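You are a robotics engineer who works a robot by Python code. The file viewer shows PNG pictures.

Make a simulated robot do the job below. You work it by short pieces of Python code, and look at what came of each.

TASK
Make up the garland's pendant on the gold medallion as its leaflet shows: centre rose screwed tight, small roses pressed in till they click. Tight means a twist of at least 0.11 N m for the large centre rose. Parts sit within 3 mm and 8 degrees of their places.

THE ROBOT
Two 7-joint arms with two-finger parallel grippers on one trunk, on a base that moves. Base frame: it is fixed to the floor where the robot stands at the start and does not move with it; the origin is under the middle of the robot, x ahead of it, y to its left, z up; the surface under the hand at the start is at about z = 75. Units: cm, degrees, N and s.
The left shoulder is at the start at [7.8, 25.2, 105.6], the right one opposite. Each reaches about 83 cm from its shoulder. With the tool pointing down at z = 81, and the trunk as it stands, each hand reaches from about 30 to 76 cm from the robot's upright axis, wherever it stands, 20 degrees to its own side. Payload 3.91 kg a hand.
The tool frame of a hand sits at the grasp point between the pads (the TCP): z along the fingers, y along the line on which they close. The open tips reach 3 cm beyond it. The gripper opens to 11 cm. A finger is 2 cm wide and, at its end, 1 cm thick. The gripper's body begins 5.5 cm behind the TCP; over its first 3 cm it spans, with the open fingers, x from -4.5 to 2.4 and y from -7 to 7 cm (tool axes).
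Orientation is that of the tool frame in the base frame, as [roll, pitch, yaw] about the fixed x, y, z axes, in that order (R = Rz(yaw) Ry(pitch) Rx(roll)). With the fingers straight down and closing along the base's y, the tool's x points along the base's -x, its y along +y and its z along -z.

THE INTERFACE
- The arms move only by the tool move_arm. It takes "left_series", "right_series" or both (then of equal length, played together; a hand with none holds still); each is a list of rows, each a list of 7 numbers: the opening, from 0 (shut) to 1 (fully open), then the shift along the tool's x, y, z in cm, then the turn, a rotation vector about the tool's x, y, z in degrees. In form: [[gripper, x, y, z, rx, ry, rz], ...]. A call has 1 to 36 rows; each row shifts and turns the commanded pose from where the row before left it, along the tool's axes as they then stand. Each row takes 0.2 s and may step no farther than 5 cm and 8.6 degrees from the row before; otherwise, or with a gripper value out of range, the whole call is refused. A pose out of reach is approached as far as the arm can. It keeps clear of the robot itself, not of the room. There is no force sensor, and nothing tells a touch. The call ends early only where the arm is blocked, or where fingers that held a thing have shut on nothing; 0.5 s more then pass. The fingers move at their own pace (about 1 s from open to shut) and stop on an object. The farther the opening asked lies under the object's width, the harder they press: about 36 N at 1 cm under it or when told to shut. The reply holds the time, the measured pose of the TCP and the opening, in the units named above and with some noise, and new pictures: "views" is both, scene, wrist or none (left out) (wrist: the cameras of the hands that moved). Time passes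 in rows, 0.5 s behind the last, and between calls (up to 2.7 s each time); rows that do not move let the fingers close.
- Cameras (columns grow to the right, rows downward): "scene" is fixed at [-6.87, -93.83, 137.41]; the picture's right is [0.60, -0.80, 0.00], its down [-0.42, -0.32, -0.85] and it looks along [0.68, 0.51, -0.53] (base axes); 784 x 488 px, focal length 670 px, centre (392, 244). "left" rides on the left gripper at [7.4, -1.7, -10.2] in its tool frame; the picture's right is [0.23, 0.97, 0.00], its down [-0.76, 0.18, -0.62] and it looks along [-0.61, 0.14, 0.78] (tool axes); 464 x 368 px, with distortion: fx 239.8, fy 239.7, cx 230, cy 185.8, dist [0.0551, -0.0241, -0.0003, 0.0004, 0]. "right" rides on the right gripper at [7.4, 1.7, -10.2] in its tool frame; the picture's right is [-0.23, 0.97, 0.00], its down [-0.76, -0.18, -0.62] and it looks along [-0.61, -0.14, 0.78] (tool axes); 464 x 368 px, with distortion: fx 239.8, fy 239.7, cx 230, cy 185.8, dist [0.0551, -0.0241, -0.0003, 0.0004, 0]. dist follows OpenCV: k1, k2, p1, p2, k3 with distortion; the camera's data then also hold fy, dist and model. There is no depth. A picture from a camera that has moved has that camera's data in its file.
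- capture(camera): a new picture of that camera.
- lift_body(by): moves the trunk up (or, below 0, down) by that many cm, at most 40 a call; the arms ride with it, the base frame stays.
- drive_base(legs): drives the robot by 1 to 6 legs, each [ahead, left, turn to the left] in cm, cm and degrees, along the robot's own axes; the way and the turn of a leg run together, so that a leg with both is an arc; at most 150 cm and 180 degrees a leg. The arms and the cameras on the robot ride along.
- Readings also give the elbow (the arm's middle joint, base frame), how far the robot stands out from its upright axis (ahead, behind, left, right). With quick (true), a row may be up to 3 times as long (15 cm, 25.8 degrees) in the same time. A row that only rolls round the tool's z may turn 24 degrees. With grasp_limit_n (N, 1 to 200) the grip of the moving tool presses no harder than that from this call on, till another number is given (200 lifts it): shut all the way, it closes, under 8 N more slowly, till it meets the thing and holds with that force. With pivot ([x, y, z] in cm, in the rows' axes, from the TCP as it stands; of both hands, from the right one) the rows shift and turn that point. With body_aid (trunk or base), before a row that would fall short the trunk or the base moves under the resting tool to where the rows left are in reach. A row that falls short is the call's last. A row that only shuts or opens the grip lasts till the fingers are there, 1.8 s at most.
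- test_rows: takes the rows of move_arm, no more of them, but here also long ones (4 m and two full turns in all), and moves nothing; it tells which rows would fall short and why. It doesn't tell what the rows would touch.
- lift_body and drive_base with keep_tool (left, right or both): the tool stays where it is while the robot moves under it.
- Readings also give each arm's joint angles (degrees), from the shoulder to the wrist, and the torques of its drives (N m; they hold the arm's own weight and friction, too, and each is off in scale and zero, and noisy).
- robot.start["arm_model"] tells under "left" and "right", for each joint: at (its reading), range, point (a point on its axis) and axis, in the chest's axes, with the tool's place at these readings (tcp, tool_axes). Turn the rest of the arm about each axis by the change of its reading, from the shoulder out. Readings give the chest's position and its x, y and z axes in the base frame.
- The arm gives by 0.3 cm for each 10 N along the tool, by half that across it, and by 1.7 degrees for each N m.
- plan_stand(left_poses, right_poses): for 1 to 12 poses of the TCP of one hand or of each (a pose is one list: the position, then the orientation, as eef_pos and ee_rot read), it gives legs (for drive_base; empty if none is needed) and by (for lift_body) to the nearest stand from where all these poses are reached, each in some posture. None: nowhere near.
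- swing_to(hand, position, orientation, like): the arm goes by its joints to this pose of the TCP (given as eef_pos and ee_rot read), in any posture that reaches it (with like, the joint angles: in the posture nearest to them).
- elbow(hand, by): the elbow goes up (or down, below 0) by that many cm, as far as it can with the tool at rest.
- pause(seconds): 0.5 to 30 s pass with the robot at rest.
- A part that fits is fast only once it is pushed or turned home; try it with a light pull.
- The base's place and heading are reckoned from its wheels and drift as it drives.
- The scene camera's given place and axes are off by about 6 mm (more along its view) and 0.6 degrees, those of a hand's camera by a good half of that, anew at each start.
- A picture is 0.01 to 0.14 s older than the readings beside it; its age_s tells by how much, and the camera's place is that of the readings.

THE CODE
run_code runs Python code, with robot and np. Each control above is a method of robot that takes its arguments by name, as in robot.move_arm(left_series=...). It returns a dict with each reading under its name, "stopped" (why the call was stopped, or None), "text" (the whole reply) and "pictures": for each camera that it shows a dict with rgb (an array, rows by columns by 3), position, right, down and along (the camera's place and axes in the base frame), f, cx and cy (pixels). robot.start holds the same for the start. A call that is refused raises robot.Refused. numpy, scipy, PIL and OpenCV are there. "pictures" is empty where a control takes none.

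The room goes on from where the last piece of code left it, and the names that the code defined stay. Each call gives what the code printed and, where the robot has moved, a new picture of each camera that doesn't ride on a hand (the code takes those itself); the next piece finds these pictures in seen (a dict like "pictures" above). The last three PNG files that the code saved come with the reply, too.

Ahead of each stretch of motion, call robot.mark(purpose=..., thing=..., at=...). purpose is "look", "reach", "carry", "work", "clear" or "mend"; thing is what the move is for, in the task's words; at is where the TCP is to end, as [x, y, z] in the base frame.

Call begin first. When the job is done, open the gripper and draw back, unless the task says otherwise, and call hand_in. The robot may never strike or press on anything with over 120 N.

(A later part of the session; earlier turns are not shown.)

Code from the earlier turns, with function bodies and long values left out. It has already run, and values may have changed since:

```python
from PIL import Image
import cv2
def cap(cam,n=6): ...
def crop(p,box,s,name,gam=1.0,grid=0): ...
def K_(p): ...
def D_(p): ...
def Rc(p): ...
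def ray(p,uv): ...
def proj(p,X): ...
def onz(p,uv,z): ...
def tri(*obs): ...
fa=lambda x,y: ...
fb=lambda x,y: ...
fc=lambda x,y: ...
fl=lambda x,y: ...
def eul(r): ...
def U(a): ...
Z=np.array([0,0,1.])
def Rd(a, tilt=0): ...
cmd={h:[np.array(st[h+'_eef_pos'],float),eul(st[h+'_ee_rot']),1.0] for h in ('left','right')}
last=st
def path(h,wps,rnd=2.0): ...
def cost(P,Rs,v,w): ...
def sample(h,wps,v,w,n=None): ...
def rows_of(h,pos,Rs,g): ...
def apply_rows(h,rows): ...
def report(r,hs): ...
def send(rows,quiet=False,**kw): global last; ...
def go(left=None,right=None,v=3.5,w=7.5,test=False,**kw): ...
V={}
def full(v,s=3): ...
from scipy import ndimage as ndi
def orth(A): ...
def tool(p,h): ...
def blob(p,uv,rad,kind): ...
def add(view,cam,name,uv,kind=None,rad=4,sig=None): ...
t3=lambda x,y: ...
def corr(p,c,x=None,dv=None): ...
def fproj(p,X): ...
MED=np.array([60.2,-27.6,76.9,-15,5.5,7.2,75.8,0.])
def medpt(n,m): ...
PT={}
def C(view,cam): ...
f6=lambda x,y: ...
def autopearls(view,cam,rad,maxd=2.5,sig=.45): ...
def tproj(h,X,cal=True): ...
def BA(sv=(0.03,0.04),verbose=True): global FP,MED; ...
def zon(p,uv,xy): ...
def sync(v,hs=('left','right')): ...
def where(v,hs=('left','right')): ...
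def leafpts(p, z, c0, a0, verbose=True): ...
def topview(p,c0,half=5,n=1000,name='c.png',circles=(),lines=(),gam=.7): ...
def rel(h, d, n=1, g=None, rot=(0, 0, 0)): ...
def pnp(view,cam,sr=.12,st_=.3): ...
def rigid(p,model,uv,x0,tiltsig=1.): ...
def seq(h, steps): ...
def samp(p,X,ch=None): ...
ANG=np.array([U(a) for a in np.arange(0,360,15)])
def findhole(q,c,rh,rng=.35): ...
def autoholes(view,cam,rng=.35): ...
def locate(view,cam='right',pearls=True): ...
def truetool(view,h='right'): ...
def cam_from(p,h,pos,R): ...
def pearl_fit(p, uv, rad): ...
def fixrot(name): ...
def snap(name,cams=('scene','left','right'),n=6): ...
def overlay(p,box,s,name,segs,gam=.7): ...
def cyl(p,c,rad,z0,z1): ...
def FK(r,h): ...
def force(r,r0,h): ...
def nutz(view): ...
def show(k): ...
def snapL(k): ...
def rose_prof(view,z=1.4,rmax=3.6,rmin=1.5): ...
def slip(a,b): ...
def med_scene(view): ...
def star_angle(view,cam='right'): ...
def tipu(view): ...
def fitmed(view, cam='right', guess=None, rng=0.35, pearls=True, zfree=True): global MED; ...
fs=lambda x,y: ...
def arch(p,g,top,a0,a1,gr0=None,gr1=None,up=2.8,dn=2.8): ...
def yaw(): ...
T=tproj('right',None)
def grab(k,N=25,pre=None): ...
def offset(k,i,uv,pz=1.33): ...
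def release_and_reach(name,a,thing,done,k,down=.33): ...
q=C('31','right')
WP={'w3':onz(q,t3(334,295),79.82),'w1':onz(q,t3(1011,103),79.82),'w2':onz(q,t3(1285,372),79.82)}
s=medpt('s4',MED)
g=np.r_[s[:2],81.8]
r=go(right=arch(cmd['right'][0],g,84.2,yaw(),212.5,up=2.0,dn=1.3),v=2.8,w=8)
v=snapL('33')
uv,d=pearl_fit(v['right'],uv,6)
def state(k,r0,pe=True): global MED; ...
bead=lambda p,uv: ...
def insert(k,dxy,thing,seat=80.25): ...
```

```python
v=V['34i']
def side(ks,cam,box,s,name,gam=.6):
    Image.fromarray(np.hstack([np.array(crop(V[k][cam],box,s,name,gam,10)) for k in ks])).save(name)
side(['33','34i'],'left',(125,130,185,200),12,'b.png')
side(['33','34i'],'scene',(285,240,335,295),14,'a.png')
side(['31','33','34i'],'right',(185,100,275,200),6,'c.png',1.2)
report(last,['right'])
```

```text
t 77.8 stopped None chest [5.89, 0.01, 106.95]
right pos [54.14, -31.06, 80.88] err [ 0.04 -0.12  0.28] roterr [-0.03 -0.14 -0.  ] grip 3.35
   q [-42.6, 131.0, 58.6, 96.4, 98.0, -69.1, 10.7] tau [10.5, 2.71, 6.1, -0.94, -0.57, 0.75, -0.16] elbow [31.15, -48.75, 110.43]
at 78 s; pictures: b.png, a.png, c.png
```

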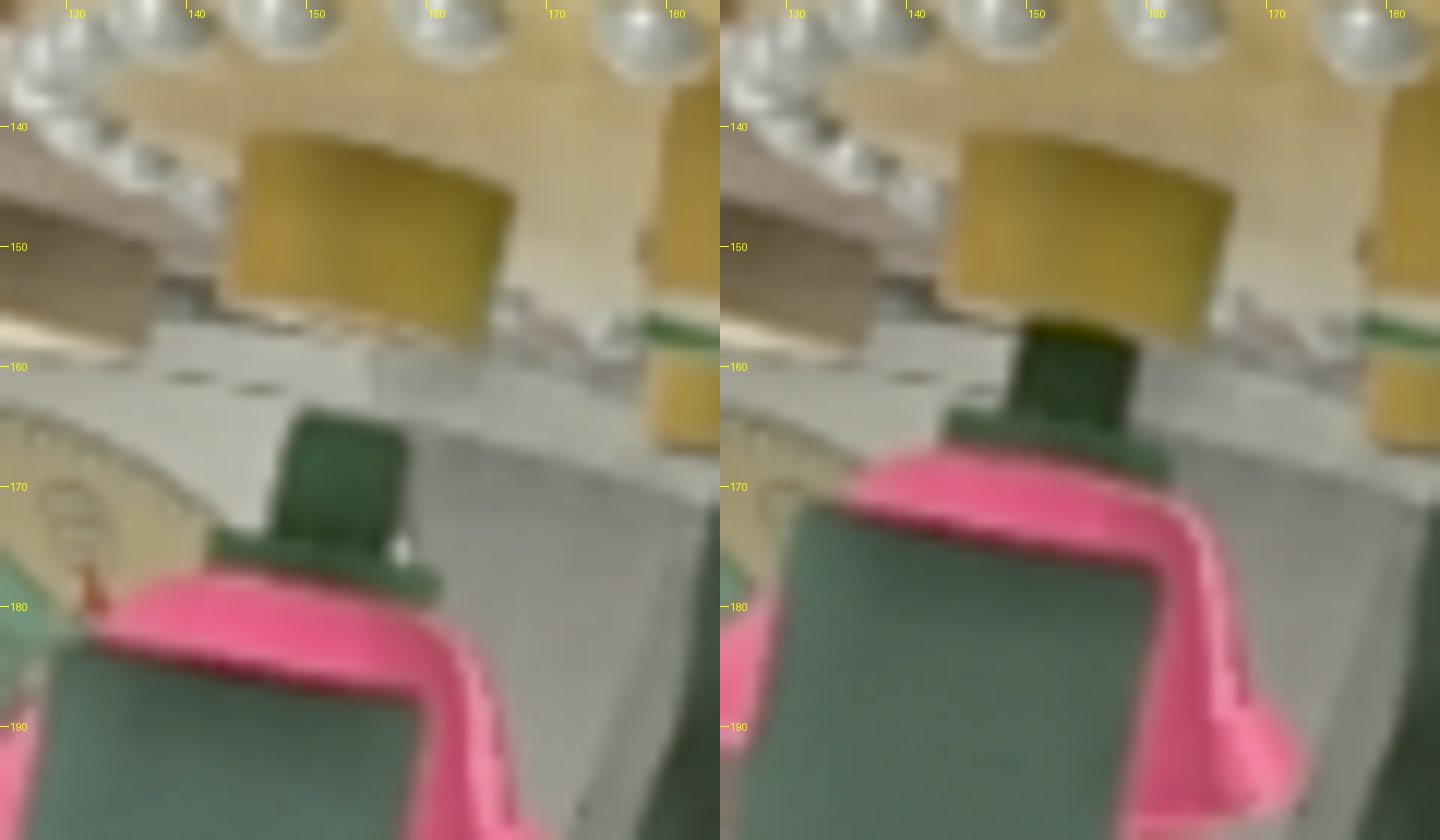

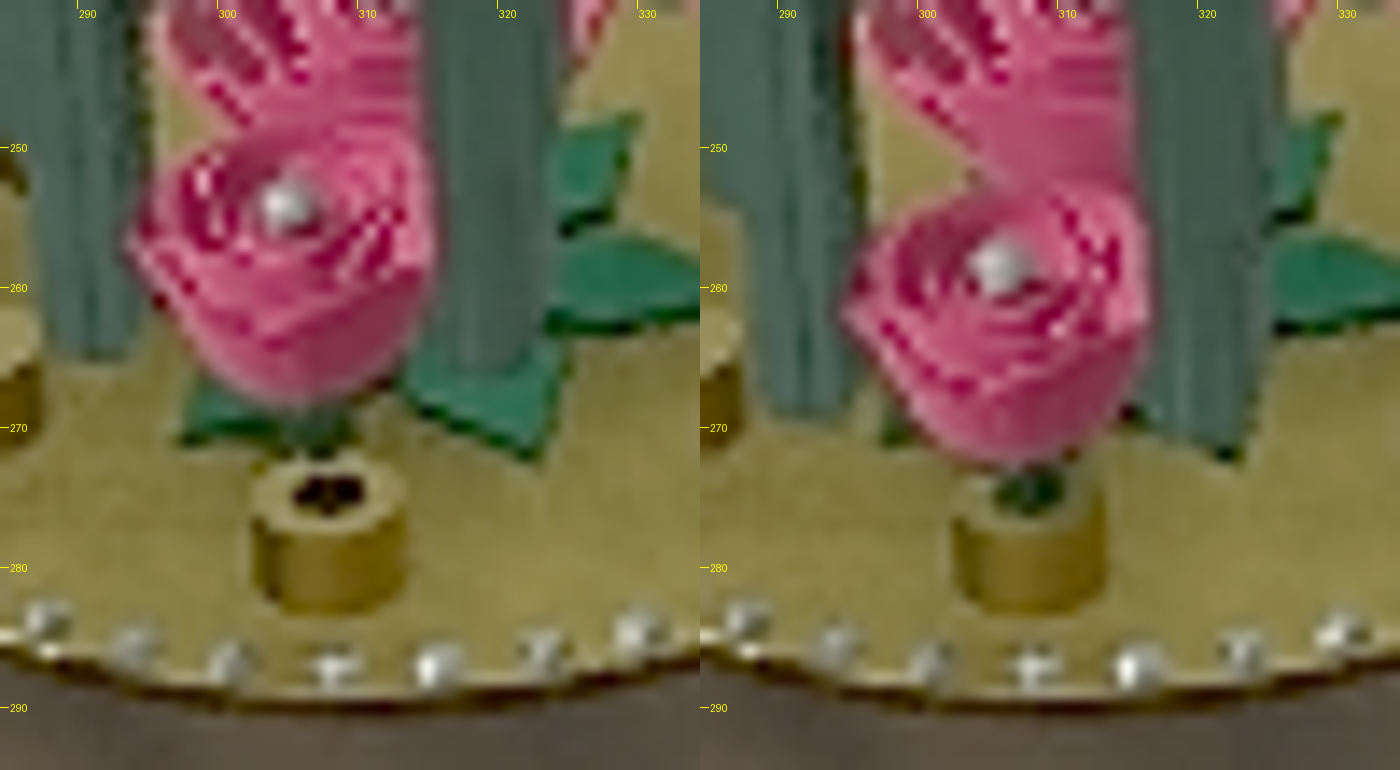

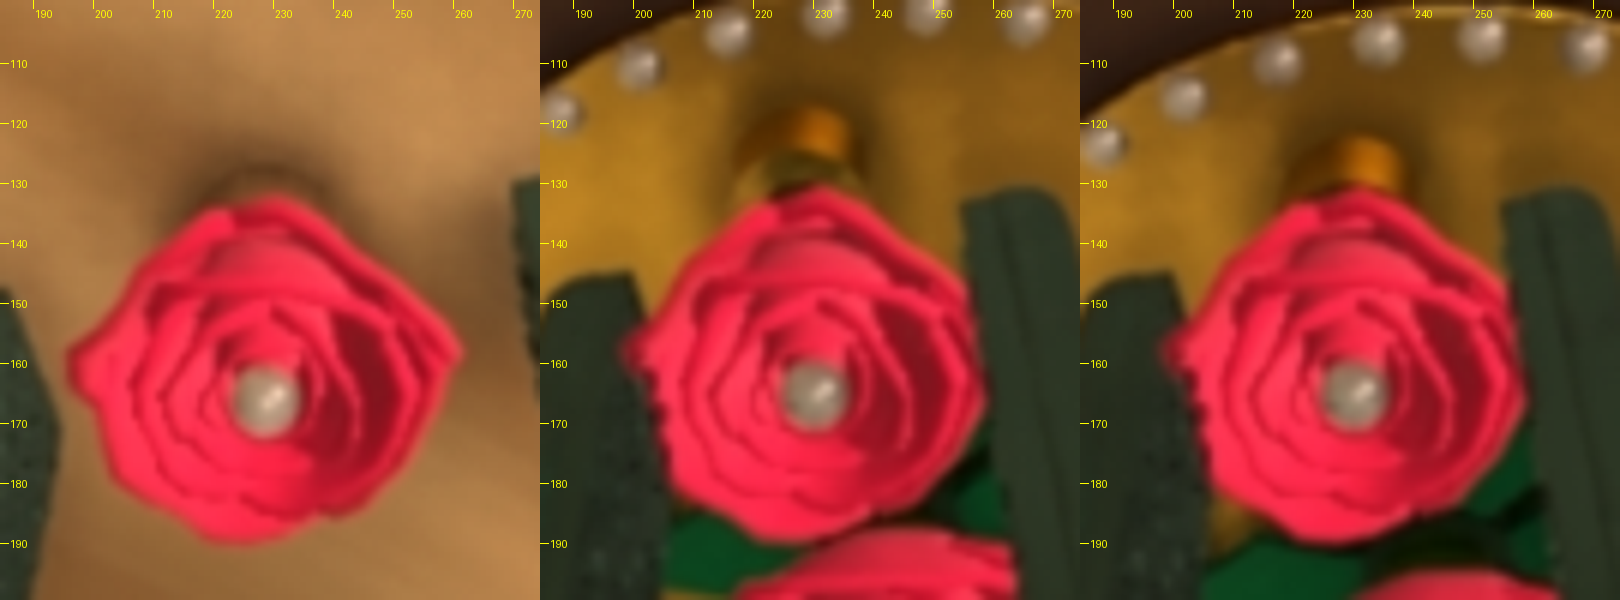

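```python
r0=V['33']['r'];p=cmd['right'][0]
robot.mark(purpose='work',thing='press the second small red rose home and try it with a light pull',at=[p[0],p[1],80.25])
r=send({'right':seq('right',[([-.11,-.03,-.05],1)])})
state('35',r0)
side(['34i','35'],'left',(125,130,185,200),10,'b.png')
```

```text
t 78.8 stopped None chest [5.96, 0.0, 106.94]
right pos [54.04, -30.96, 80.59] err [0.05 0.01 0.04] roterr [ 0.08 -0.31 -0.1 ] grip 3.35
   q [-42.9, 130.7, 58.4, 96.8, 97.4, -68.5, 11.1] tau [12.76, 2.44, 7.39, -0.49, -0.05, -0.47, -0.16] elbow [31.14, -49.0, 110.21]
at right [ 54.079 -30.981  80.55 ] off [ 0.092 -0.01  -0.   ] [ 0.06 -0.38  0.03]
med 35 [ 58.695 -27.954 -27.168   0.002] ['s3'] 17 rms 0.24
35 F [-2.7 -1.8  2.1] bead shift [0.091 0.001] z read 80.59 z over medallion 80.55
at 79 s; pictures: scene, b.png
```

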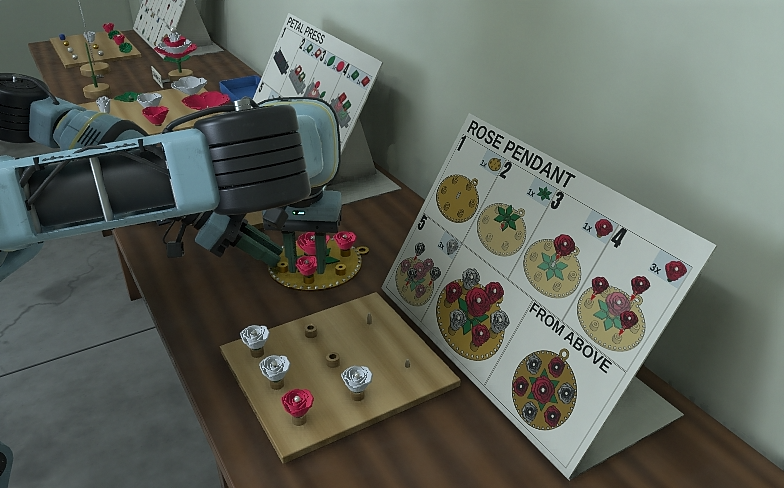

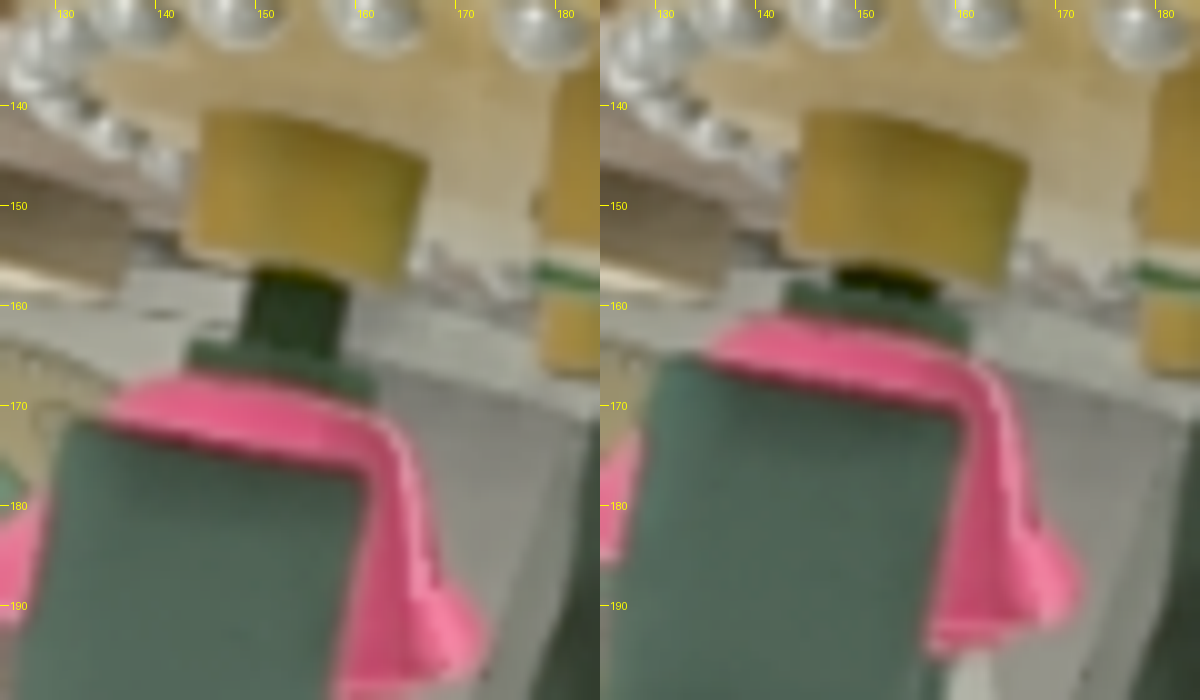

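```python
def press_pull(k,r0,seat=80.27,dxy=np.zeros(3),pull=.32):
    z=cmd['right'][0][2]
    r=send({'right':seq('right',[(dxy+[0,0,seat-.8-z],4)])},quiet=True)
    F,du,zz=state(k+'p',r0,False)
    if abs(zz-seat)>.25 or abs(du).max()>2 or r['stopped']: print('NOT SEATED?');return False
    r=send({'right':seq('right',[([0,0,.8+pull],3)])},quiet=True)
    state(k+'u',r0);return True
press_pull('36',r0,dxy=np.array([.02,.01,0]))
for k,n in(('36p','b.png'),('36u','c.png')):
    if k in V: crop(V[k]['left'],(110,110,330,225),5,n,.6,10)
```

```text
at right [ 54.1   -30.982  80.313] off [ 0.093 -0.021  0.843] [ 0.28 -0.01 -0.13]
med 36p [ 58.264 -28.449 -27.101   0.   ] ['s3'] 1 rms 0.0
36p F [ -0.8   1.6 -13.3] bead shift [0.015 0.036] z read 80.26 z over medallion 79.47
at right [ 53.905 -30.936  80.393] off [-0.101  0.025 -0.197] [ 0.13  0.18 -0.12]
med 36u [ 58.661 -28.014 -27.719   0.251] ['s3'] 11 rms 0.21
36u F [-2.2 -1.2  4.6] bead shift [0.036 0.037] z read 80.3 z over medallion 80.34
at 81 s; pictures: scene, b.png, c.png
```

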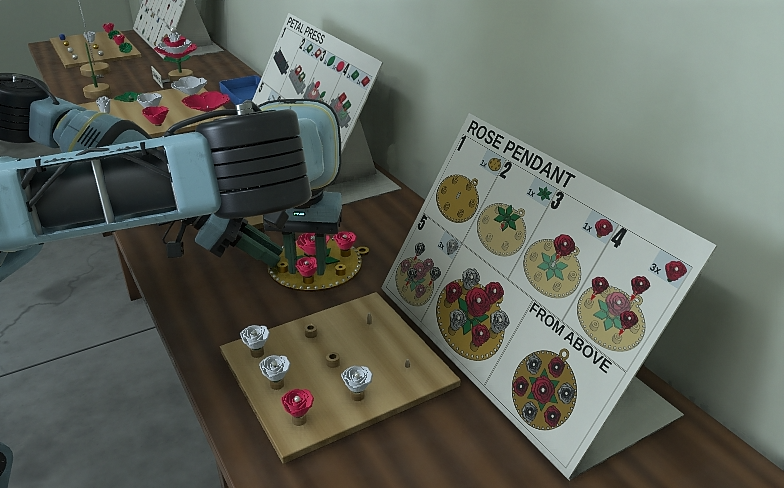

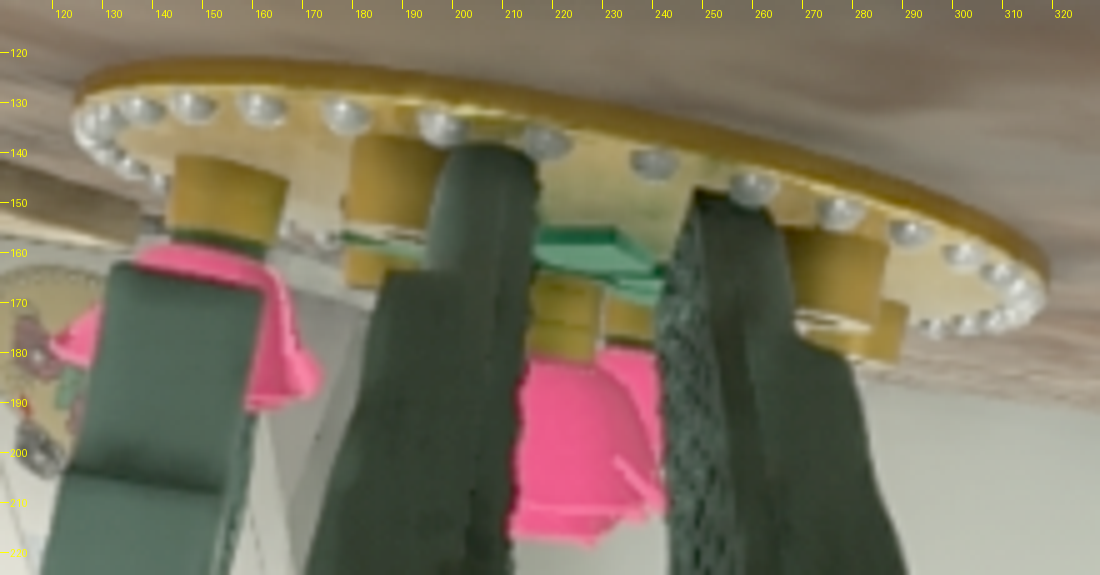

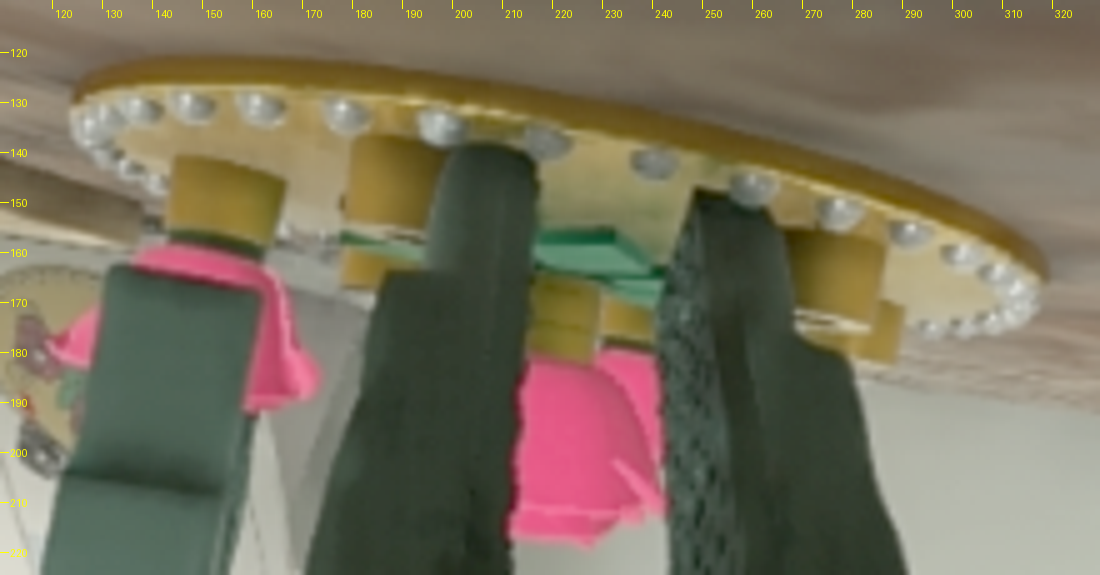

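```python
g=release_and_reach('r1',255,'third small red rose','second small red rose','37',down=.3)
pl=cmd['left'][0]
WL=[(pl+Z*2+U(129)*1,None,None),(pl+Z*5.4+U(129)*10,None,None)]
W=arch(cmd['right'][0],g,85.0,yaw(),250,.39,.48,up=3.6)
go(right=W,left=WL,v=3.2,w=8,test=True)
r=go(right=W,left=WL,v=3.2,w=8)
snapL=snap
v=snap('37');uv,d=pearl_fit(v['right'],uv,6);print(uv,onz(T,uv,1.33))
crop(v['right'],(0,0,464,260),3,'c.png',1,20);crop(v['left'],(100,50,360,230),5,'b.png',.7,20)
```

```text
at right [ 54.016 -30.945  80.238] off [ 0.009  0.016 -0.052] [ 0.07  0.12 -0.11]
med 37a [ 58.635 -27.965 -27.515   0.035] [] 14 rms 0.21
13 every row is in reach
t 85.0 stopped None chest [6.09, 0.12, 107.06]
left pos [47.55, -13.73, 83.08] err [ 0.23 -0.09 -0.07] roterr [-0.39  0.02 -0.11] grip 1.65
   q [111.8, 10.9, -98.3, 107.5, -146.5, 52.2, -117.1] tau [15.37, -0.23, 7.73, 0.67, -0.63, -0.31, 0.14] elbow [40.14, 28.5, 99.52]
right pos [31.28, -50.69, 81.12] err [ 0.02  0.15 -0.03] roterr [-0.06  0.13 -0.1 ] grip 5.31
   q [-30.8, 71.5, 58.2, 124.3, 79.7, -89.7, -51.7] tau [2.08, 9.52, 7.39, 1.46, -0.13, 0.16, -0.04] elbow [1.08, -57.53, 101.18]
at right [ 31.366 -50.667  81.11 ] off [ 0.107  0.174 -0.04 ] [-0.02  0.1  -0.11]
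[227.619 164.817] [ 0.182 -0.119  1.33 ]
at 85 s; pictures: scene, c.png, b.png
```

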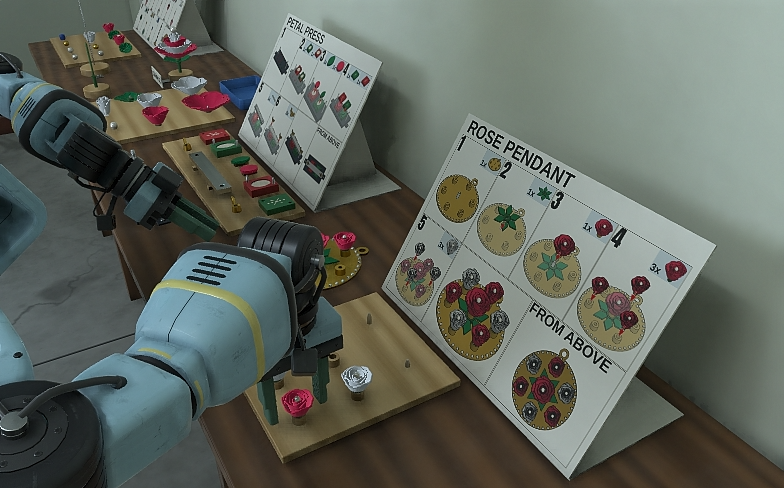

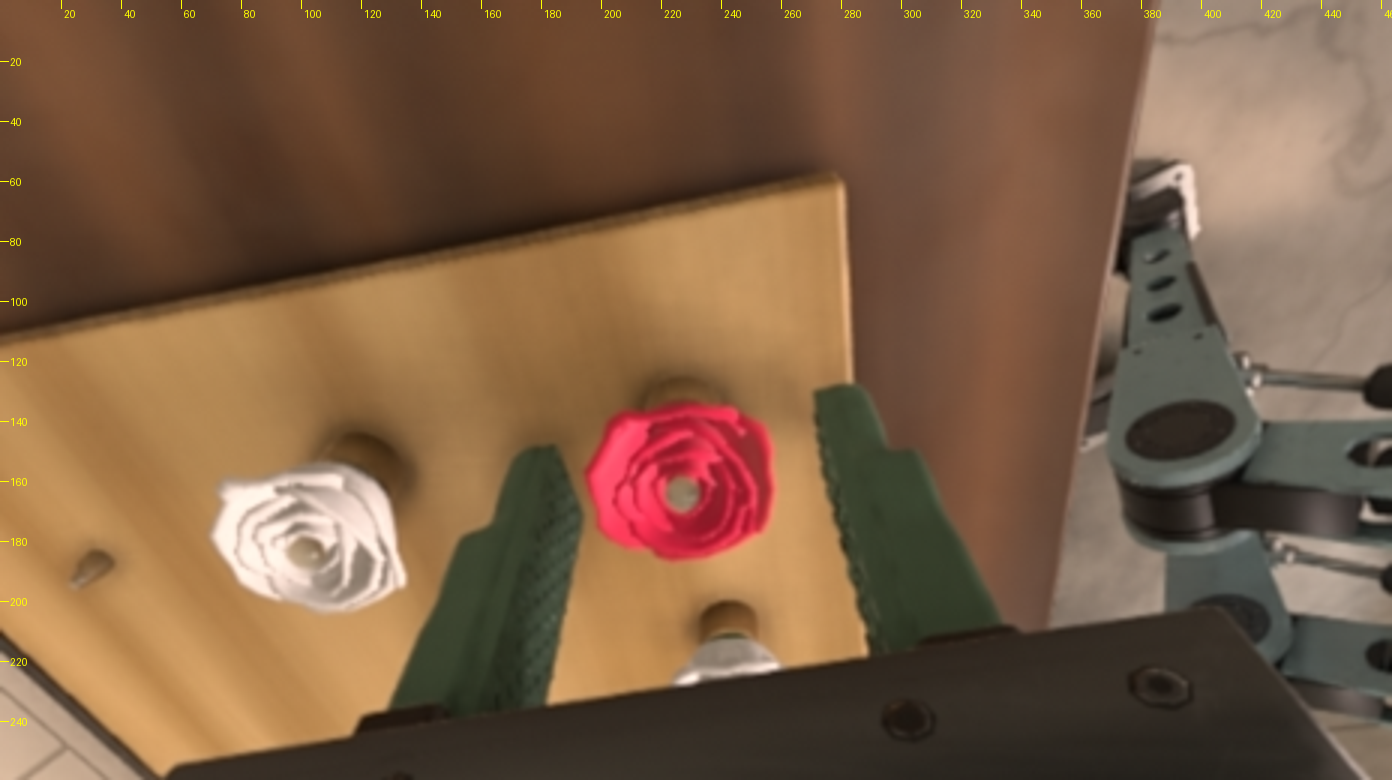

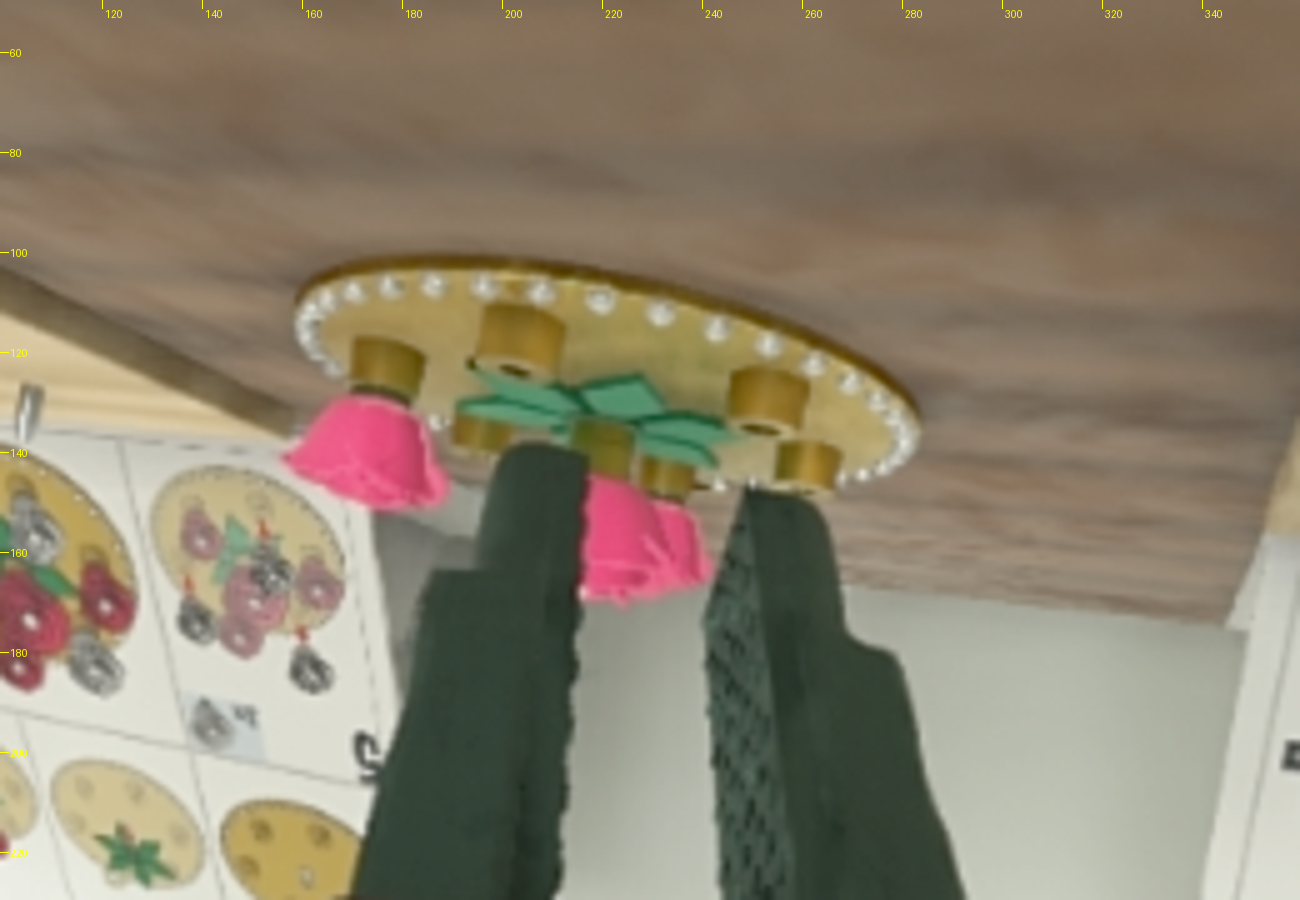

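```python
def centre(uv): a=onz(T,uv,1.33);return cmd['right'][1]@np.array([a[0],a[1]-.01,0])
r,v=grab('38',pre=centre(uv));uv,d=pearl_fit(v['right'],(230.5,166.8),6);print(uv,onz(T,uv,1.33))
assert 3<r['right_grip_width']<4.4
s=medpt('s2',MED);g=np.r_[s[:2],81.8]
robot.mark(purpose='carry',thing='third small red rose to its socket',at=[s[0],s[1],80.25])
r=go(right=arch(cmd['right'][0],g,86.0,yaw(),272.5,up=3.4,dn=2.8),left=[(None,None,.7)],v=3,w=8)
v=snap('39');uv,d=pearl_fit(v['right'],uv,6);dxy=offset('39',2,uv)
crop(v['left'],(215,105,295,185),11,'b.png',.6,10)
```

```text
at right [ 31.37  -50.98   81.047] off [ 0.051  0.075 -0.103] [-0.05  0.23 -0.08]
grip 3.43
[230.979 166.852] [-0.004  0.044  1.33 ]
t 89.9 stopped None chest [5.99, -0.03, 107.23]
left pos [47.6, -13.64, 83.07] err [ 0.28 -0.   -0.08] roterr [-0.2   0.09  0.17] grip 7.6
   q [111.5, 10.7, -98.5, 107.4, -146.8, 52.3, -116.9] tau [15.56, 0.23, 7.78, 0.81, -0.67, -0.33, 0.14] elbow [40.42, 28.55, 99.25]
right pos [58.46, -22.67, 81.69] err [ 0.06 -0.19 -0.11] roterr [0.1 0.  0.1] grip 3.43
   q [-47.0, 145.3, 63.8, 85.5, 101.0, -70.9, -45.6] tau [14.85, 1.46, 7.51, -1.01, -0.14, 0.03, -0.03] elbow [36.46, -41.76, 110.34]
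at right [ 58.478 -22.512  81.636] off [ 0.082 -0.033 -0.164] [0.21 0.05 0.12]
med 39 [ 58.617 -28.002 -27.812   0.078] ['s1', 's3'] 16 rms 0.34
bead in tool [0.004 0.04  1.33 ] tip [ 58.353 -22.468  77.   ] socket [ 58.408 -22.515  76.613] need [ 0.054 -0.047 -0.387]
at 90 s; pictures: scene, c.png, a.png, b.png
```

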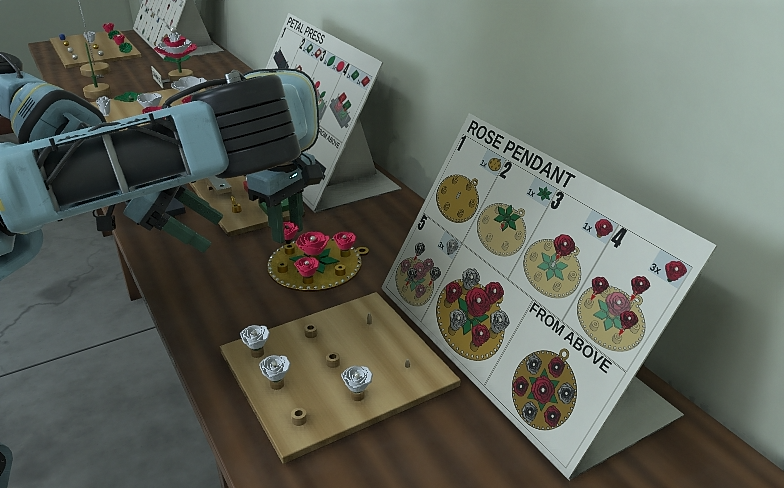

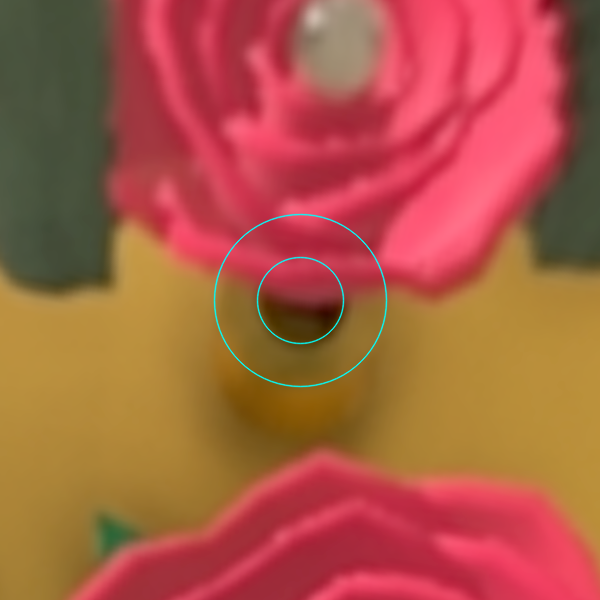

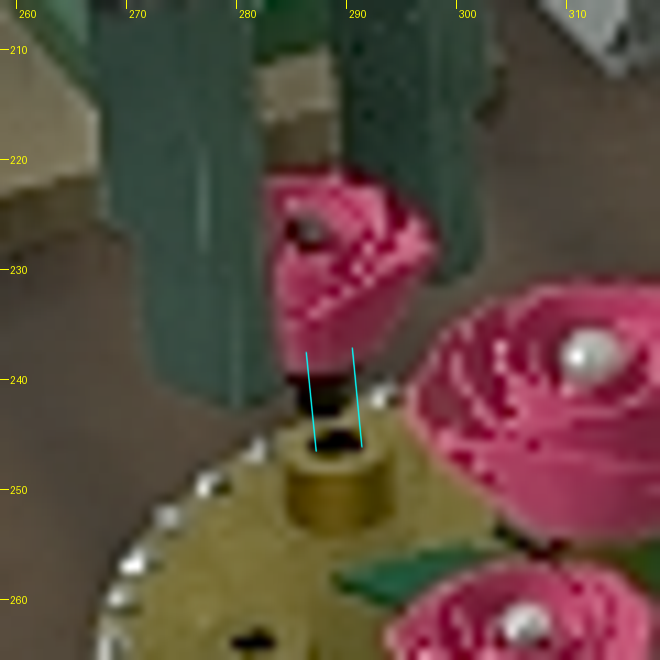

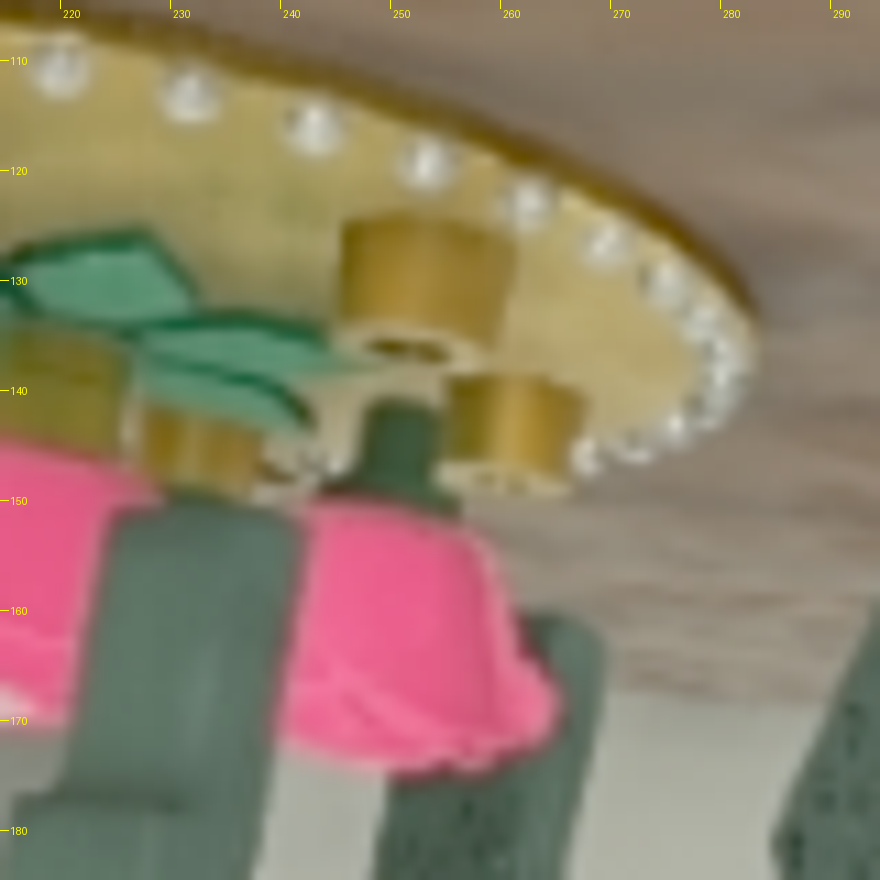

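```python
def insert(k,dxy,thing,seat=80.27):
    global r0
    r0=last;z=cmd['right'][0][2]
    r=send({'right':seq('right',[(dxy+[0,0,seat+1.25-z],1),([0,0,-.9],3)])},quiet=True)
    F,du,zz=state(k+'i',r0)
    if F[2]<-4.5 or abs(du).max()>1.2 or zz-cmd['right'][0][2]>.3 or r['stopped']: print('NOT FREE');return False
    p=cmd['right'][0];robot.mark(purpose='work',thing='press the '+thing+' home and try it with a light pull',at=[p[0],p[1],seat])
    return press_pull(k,r0,seat)
insert('40',U(307)*.1+U(39)*-.02,'third small red rose',80.32)
ks=[k for k in('40i','40p','40u') if k in V]
side(ks,'left',(215,95,295,175),6,'b.png');side(ks,'left',(150,90,230,170),6,'a.png')
```

```text
at right [ 58.521 -22.587  80.569] off [ 0.079 -0.015 -0.101] [0.3  0.01 0.07]
med 40i [ 58.553 -27.982 -27.749   0.07 ] ['s1', 's3'] 16 rms 0.39
40i F [ 0.7 -0.2 -0.6] bead shift [0.041 0.062] z read 80.53 z over medallion 80.6
at right [ 58.541 -22.475  80.188] off [0.1   0.097 0.668] [ 0.16  0.12 -0.08]
med 40p [ 58.609 -28.022 -27.927  -0.771] ['s1', 's3'] 2 rms 0.02
40p F [  2.    2.2 -15.4] bead shift [0.07  0.041] z read 80.29 z over medallion 80.29
at right [ 58.545 -22.618  80.496] off [ 0.104 -0.046 -0.144] [0.36 0.03 0.02]
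med 40u [ 58.633 -27.981 -27.737   0.308] ['s1', 's3'] 2 rms 0.02
40u F [-0.4  0.1  2.9] bead shift [0.06 0.02] z read 80.42 z over medallion 80.33
at 93 s; pictures: scene, b.png, a.png
```

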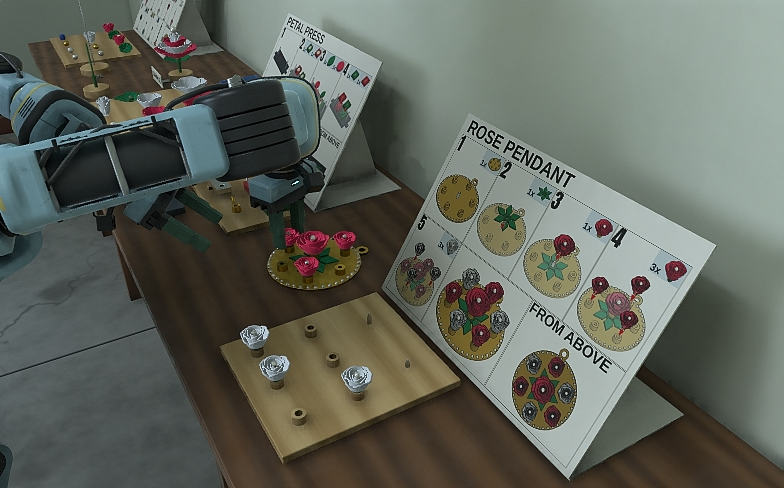

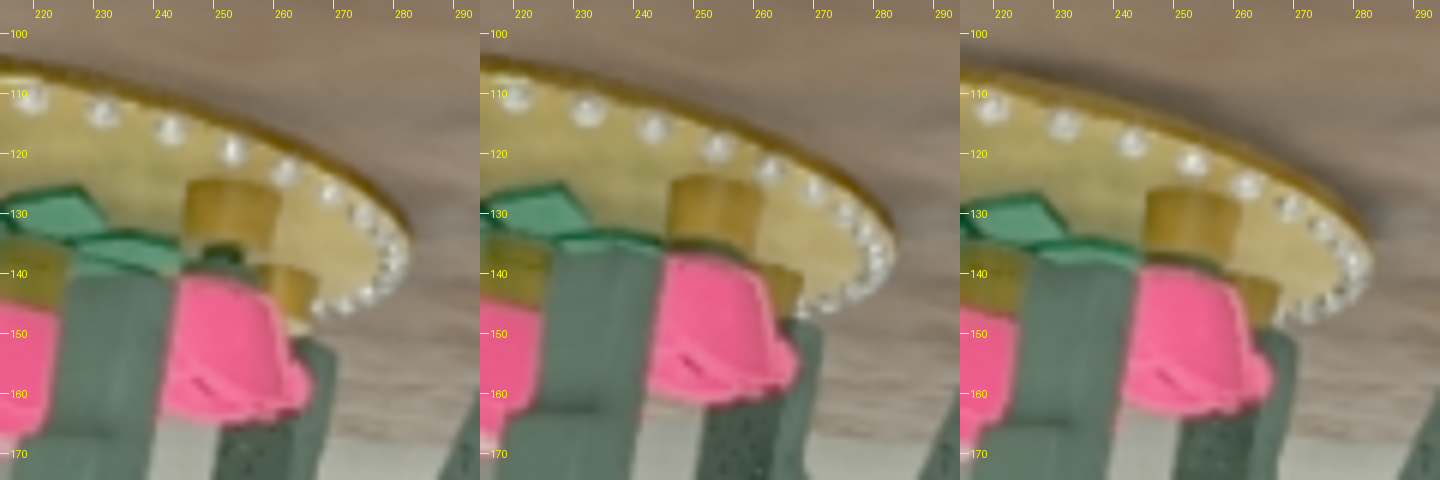

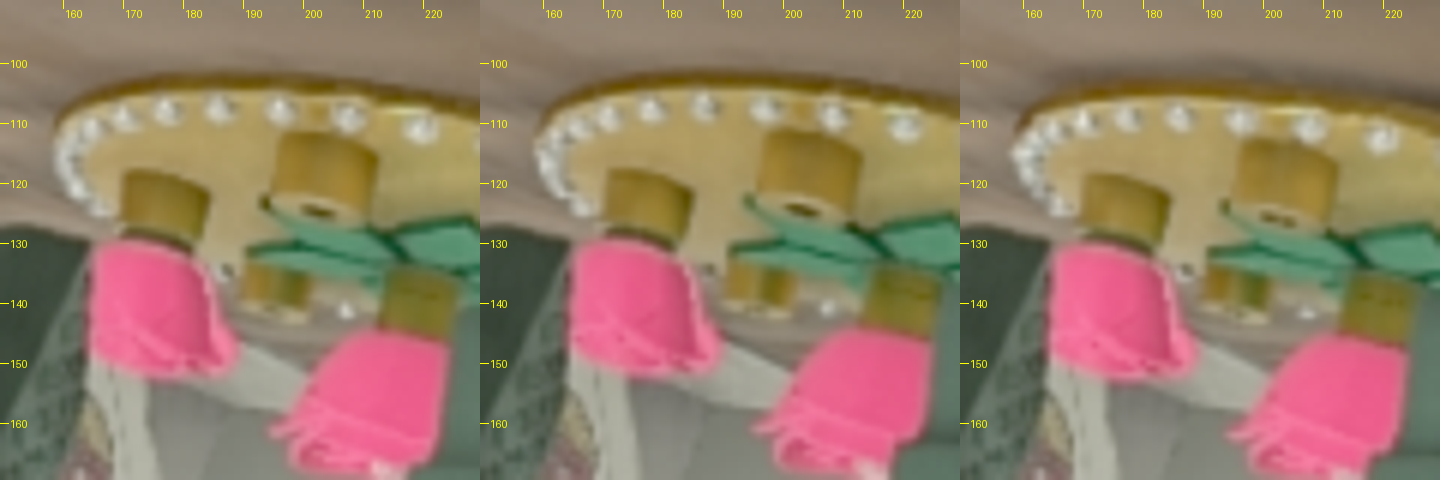

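```python
for n in WP: PT[n]=WP[n]+[.02,-.07,0]
PT['w3']=PT['w3']+[.02,-.06,0]
g=release_and_reach('w3',268,'first small white rose','third small red rose','41',down=.32)
r=go(right=arch(cmd['right'][0],g,85.0,yaw(),268,.39,.48,up=3.6),v=3.2,w=8)
v=snap('41')
def wbead(p,uv,rad=5.6):
    a=p['rgb'].astype(np.float32);f=(a[...,0]-a[...,2])/(a[...,0]+a[...,2]+1)
    d=np.arange(-4,4.01,.2);G=np.stack(np.meshgrid(d,d),-1).reshape(-1,1,2)+uv
    ring=lambda rs:np.concatenate([ANG[:,:2]*x for x in rs])
    S=lambda f,Q:ndi.map_coordinates(f,[Q[...,1]-.5,Q[...,0]-.5],order=1).mean(1)
    s=S(f,G+ring([rad-2.5,rad-1.5]))-S(f,G+ring([rad+.7,rad+1.7]));return G[s.argmax(),0]
def showbead(k,uv,name='c.png'):
    im=np.array(crop(V[k]['right'],(190,120,270,200),9,name,1.8,10));cv2.circle(im,tuple(((uv-[190,120])*9).astype(int).tolist()),54,(0,255,255),1,cv2.LINE_AA);Image.fromarray(im).save(name)
bead=wbead
uv=wbead(v['right'],np.array([230.5,166.8]));print(uv,onz(T,uv,1.33));showbead('41',uv)
```

```text
at right [ 58.595 -22.626  80.136] off [ 0.154 -0.054 -0.184] [ 0.42 -0.04  0.03]
med 41a [ 58.579 -27.935 -27.749   0.057] ['s1', 's3'] 16 rms 0.38
t 97.2 stopped None chest [6.01, 0.03, 106.74]
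right pos [38.81, -53.95, 81.13] err [ 0.14  0.02 -0.02] roterr [0.12 0.5  0.  ] grip 5.22
   q [-28.0, 85.8, 52.8, 107.5, 85.9, -83.5, -73.8] tau [4.75, 11.18, 8.22, 1.14, -0.25, 0.05, -0.06] elbow [8.64, -58.56, 104.31]
at right [ 38.732 -53.937  81.026] off [ 0.064  0.035 -0.124] [ 0.16  0.42 -0.04]
[229.5 164. ] [0.213 0.003 1.33 ]
at 97 s; pictures: scene, c.png
```

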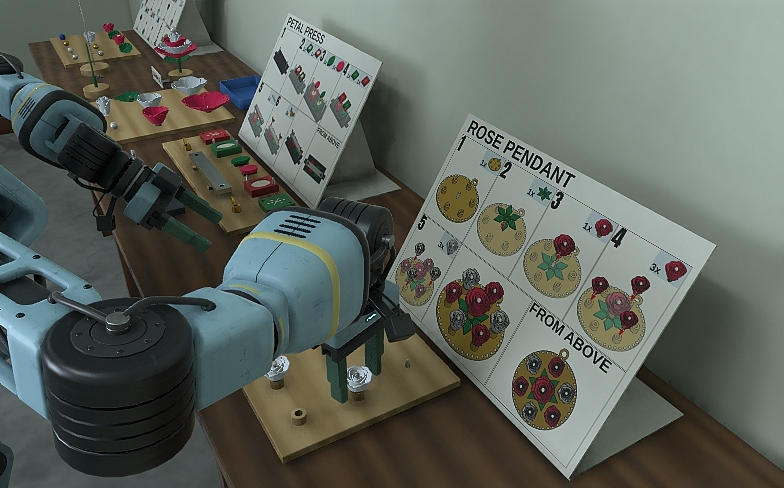

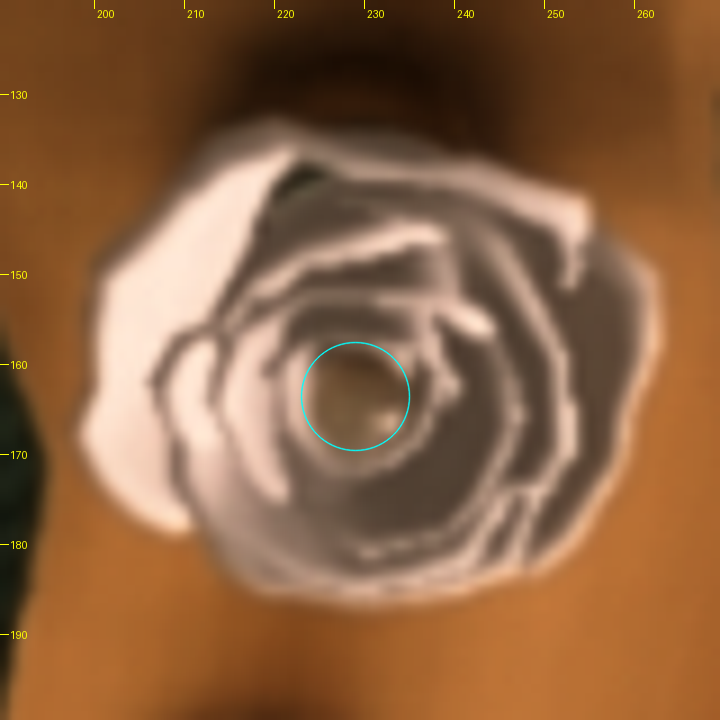

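```python
r,v=grab('42',pre=centre(uv)*.8);uv=wbead(v['right'],np.array([230.5,166.8]));print(uv,onz(T,uv,1.33))
assert 3<r['right_grip_width']<4.4
s=medpt('s5',MED);g=np.r_[s[:2],81.85]
robot.mark(purpose='carry',thing='first small white rose to its socket',at=[s[0],s[1],80.25])
r=go(right=arch(cmd['right'][0],g,85.0,yaw(),272.3,up=2.4,dn=2.0),v=3,w=8)
v=snap('43');uv=wbead(v['right'],uv);dxy=offset('43',5,uv)
crop(v['left'],(165,115,225,175),14,'b.png',.7,10)
```

```text
at right [ 38.858 -54.04   81.15 ] off [0.191 0.103 0.   ] [ 0.09  0.03 -0.01]
grip 3.39
[230.5 166.6] [0.02 0.02 1.33]
t 101.5 stopped None chest [6.0, 0.03, 106.77]
right pos [58.7, -33.46, 81.8] err [-0.09 -0.04 -0.05] roterr [ 0.09  0.3  -0.2 ] grip 3.39
   q [-44.8, 134.6, 61.3, 82.5, 102.1, -72.1, -59.3] tau [13.95, 1.73, 7.49, -0.93, -0.15, 0.1, -0.13] elbow [32.71, -47.0, 110.0]
at right [ 58.908 -33.36   81.855] off [0.114 0.061 0.005] [ 0.11  0.36 -0.11]
med 43 [ 58.546 -27.999 -27.78    0.037] [] 18 rms 0.27
bead in tool [0.02 0.02 1.33] tip [ 58.746 -33.433  77.05 ] socket [ 58.759 -33.485  76.572] need [ 0.013 -0.052 -0.478]
at 101 s; pictures: scene, c.png, a.png, b.png
```

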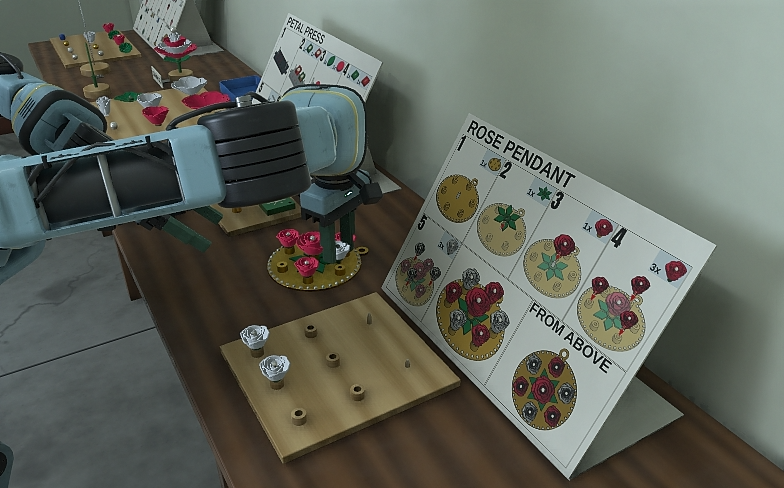

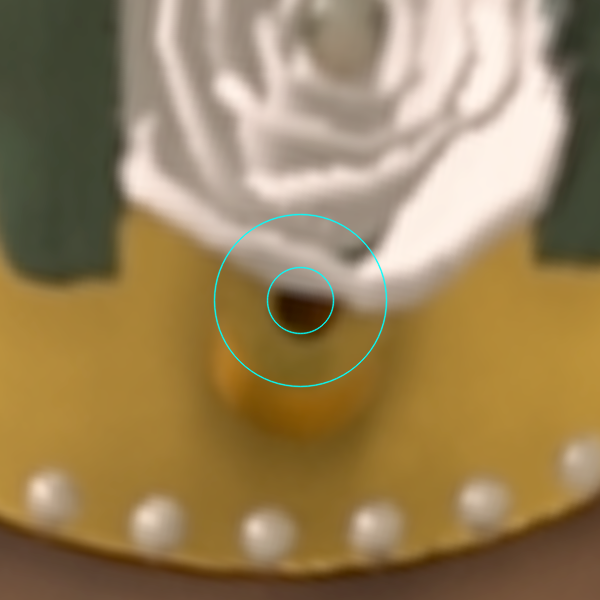

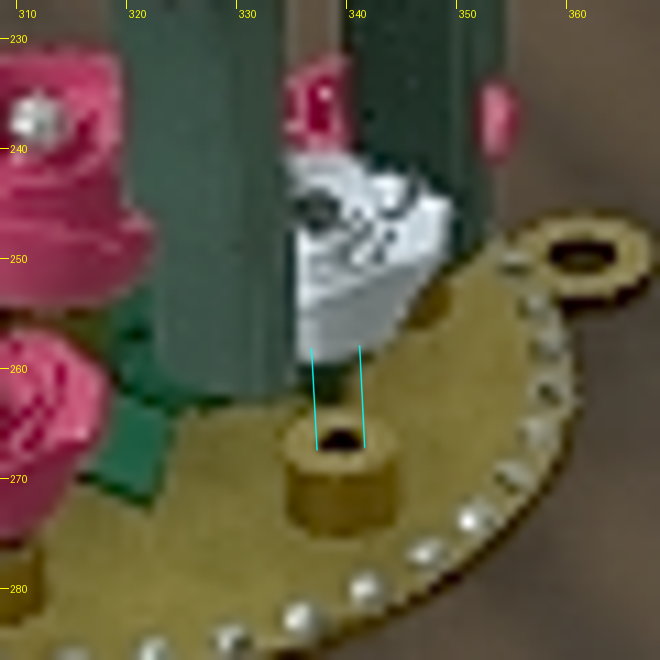

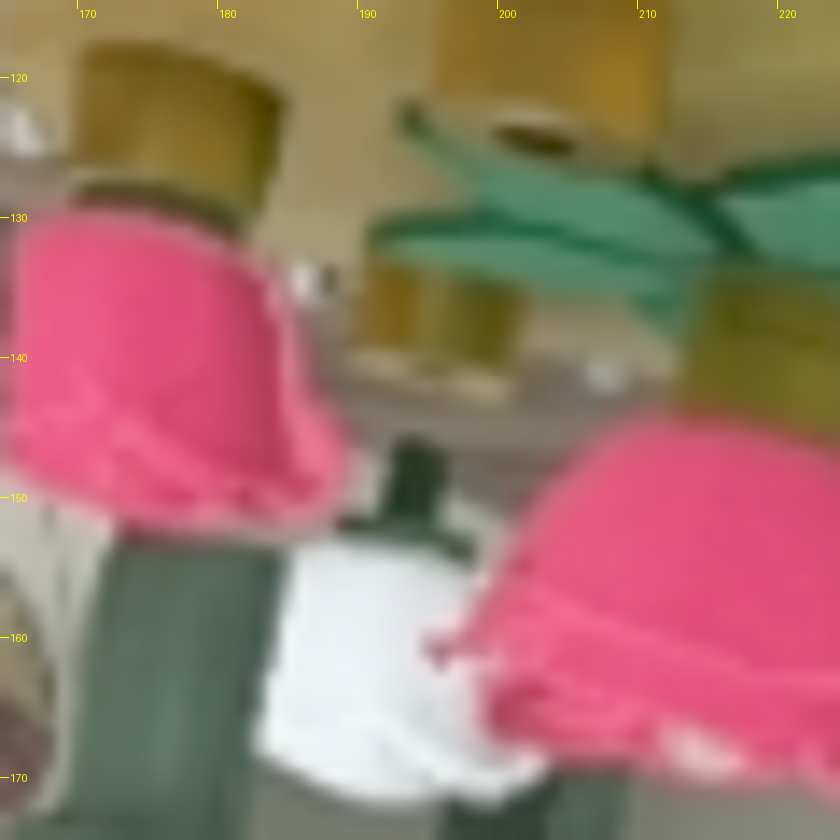

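```python
insert('44',U(307)*.14+U(39)*-.01,'first small white rose',80.3)
ks=[k for k in('44i','44p','44u') if k in V]
side(ks,'left',(165,115,225,175),8,'b.png');side(ks,'scene',(305,230,370,295),7,'a.png')
```

```text
at right [ 59.071 -33.567  80.556] off [ 0.2   -0.027 -0.094] [ 0.12  0.41 -0.05]
med 44i [ 58.509 -27.97  -27.742   0.107] [] 14 rms 0.31
44i F [ 0.6  0.4 -0.2] bead shift [0.2 0.4] z read 80.64 z over medallion 80.54
at right [ 58.974 -33.558  80.113] off [ 0.103 -0.019  0.613] [0.15 0.26 0.05]
fit failed
44p F [  4.1   1.9 -15.1] bead shift [0.4 0.4] z read 80.18 z over medallion 79.5
at right [ 58.894 -33.487  80.503] off [ 0.023  0.053 -0.117] [ 0.01  0.37 -0.09]
fit failed
44u F [-0.4  0.3  2.8] bead shift [0.2 0.2] z read 80.41 z over medallion 80.62
at 105 s; pictures: scene, b.png, a.png
```

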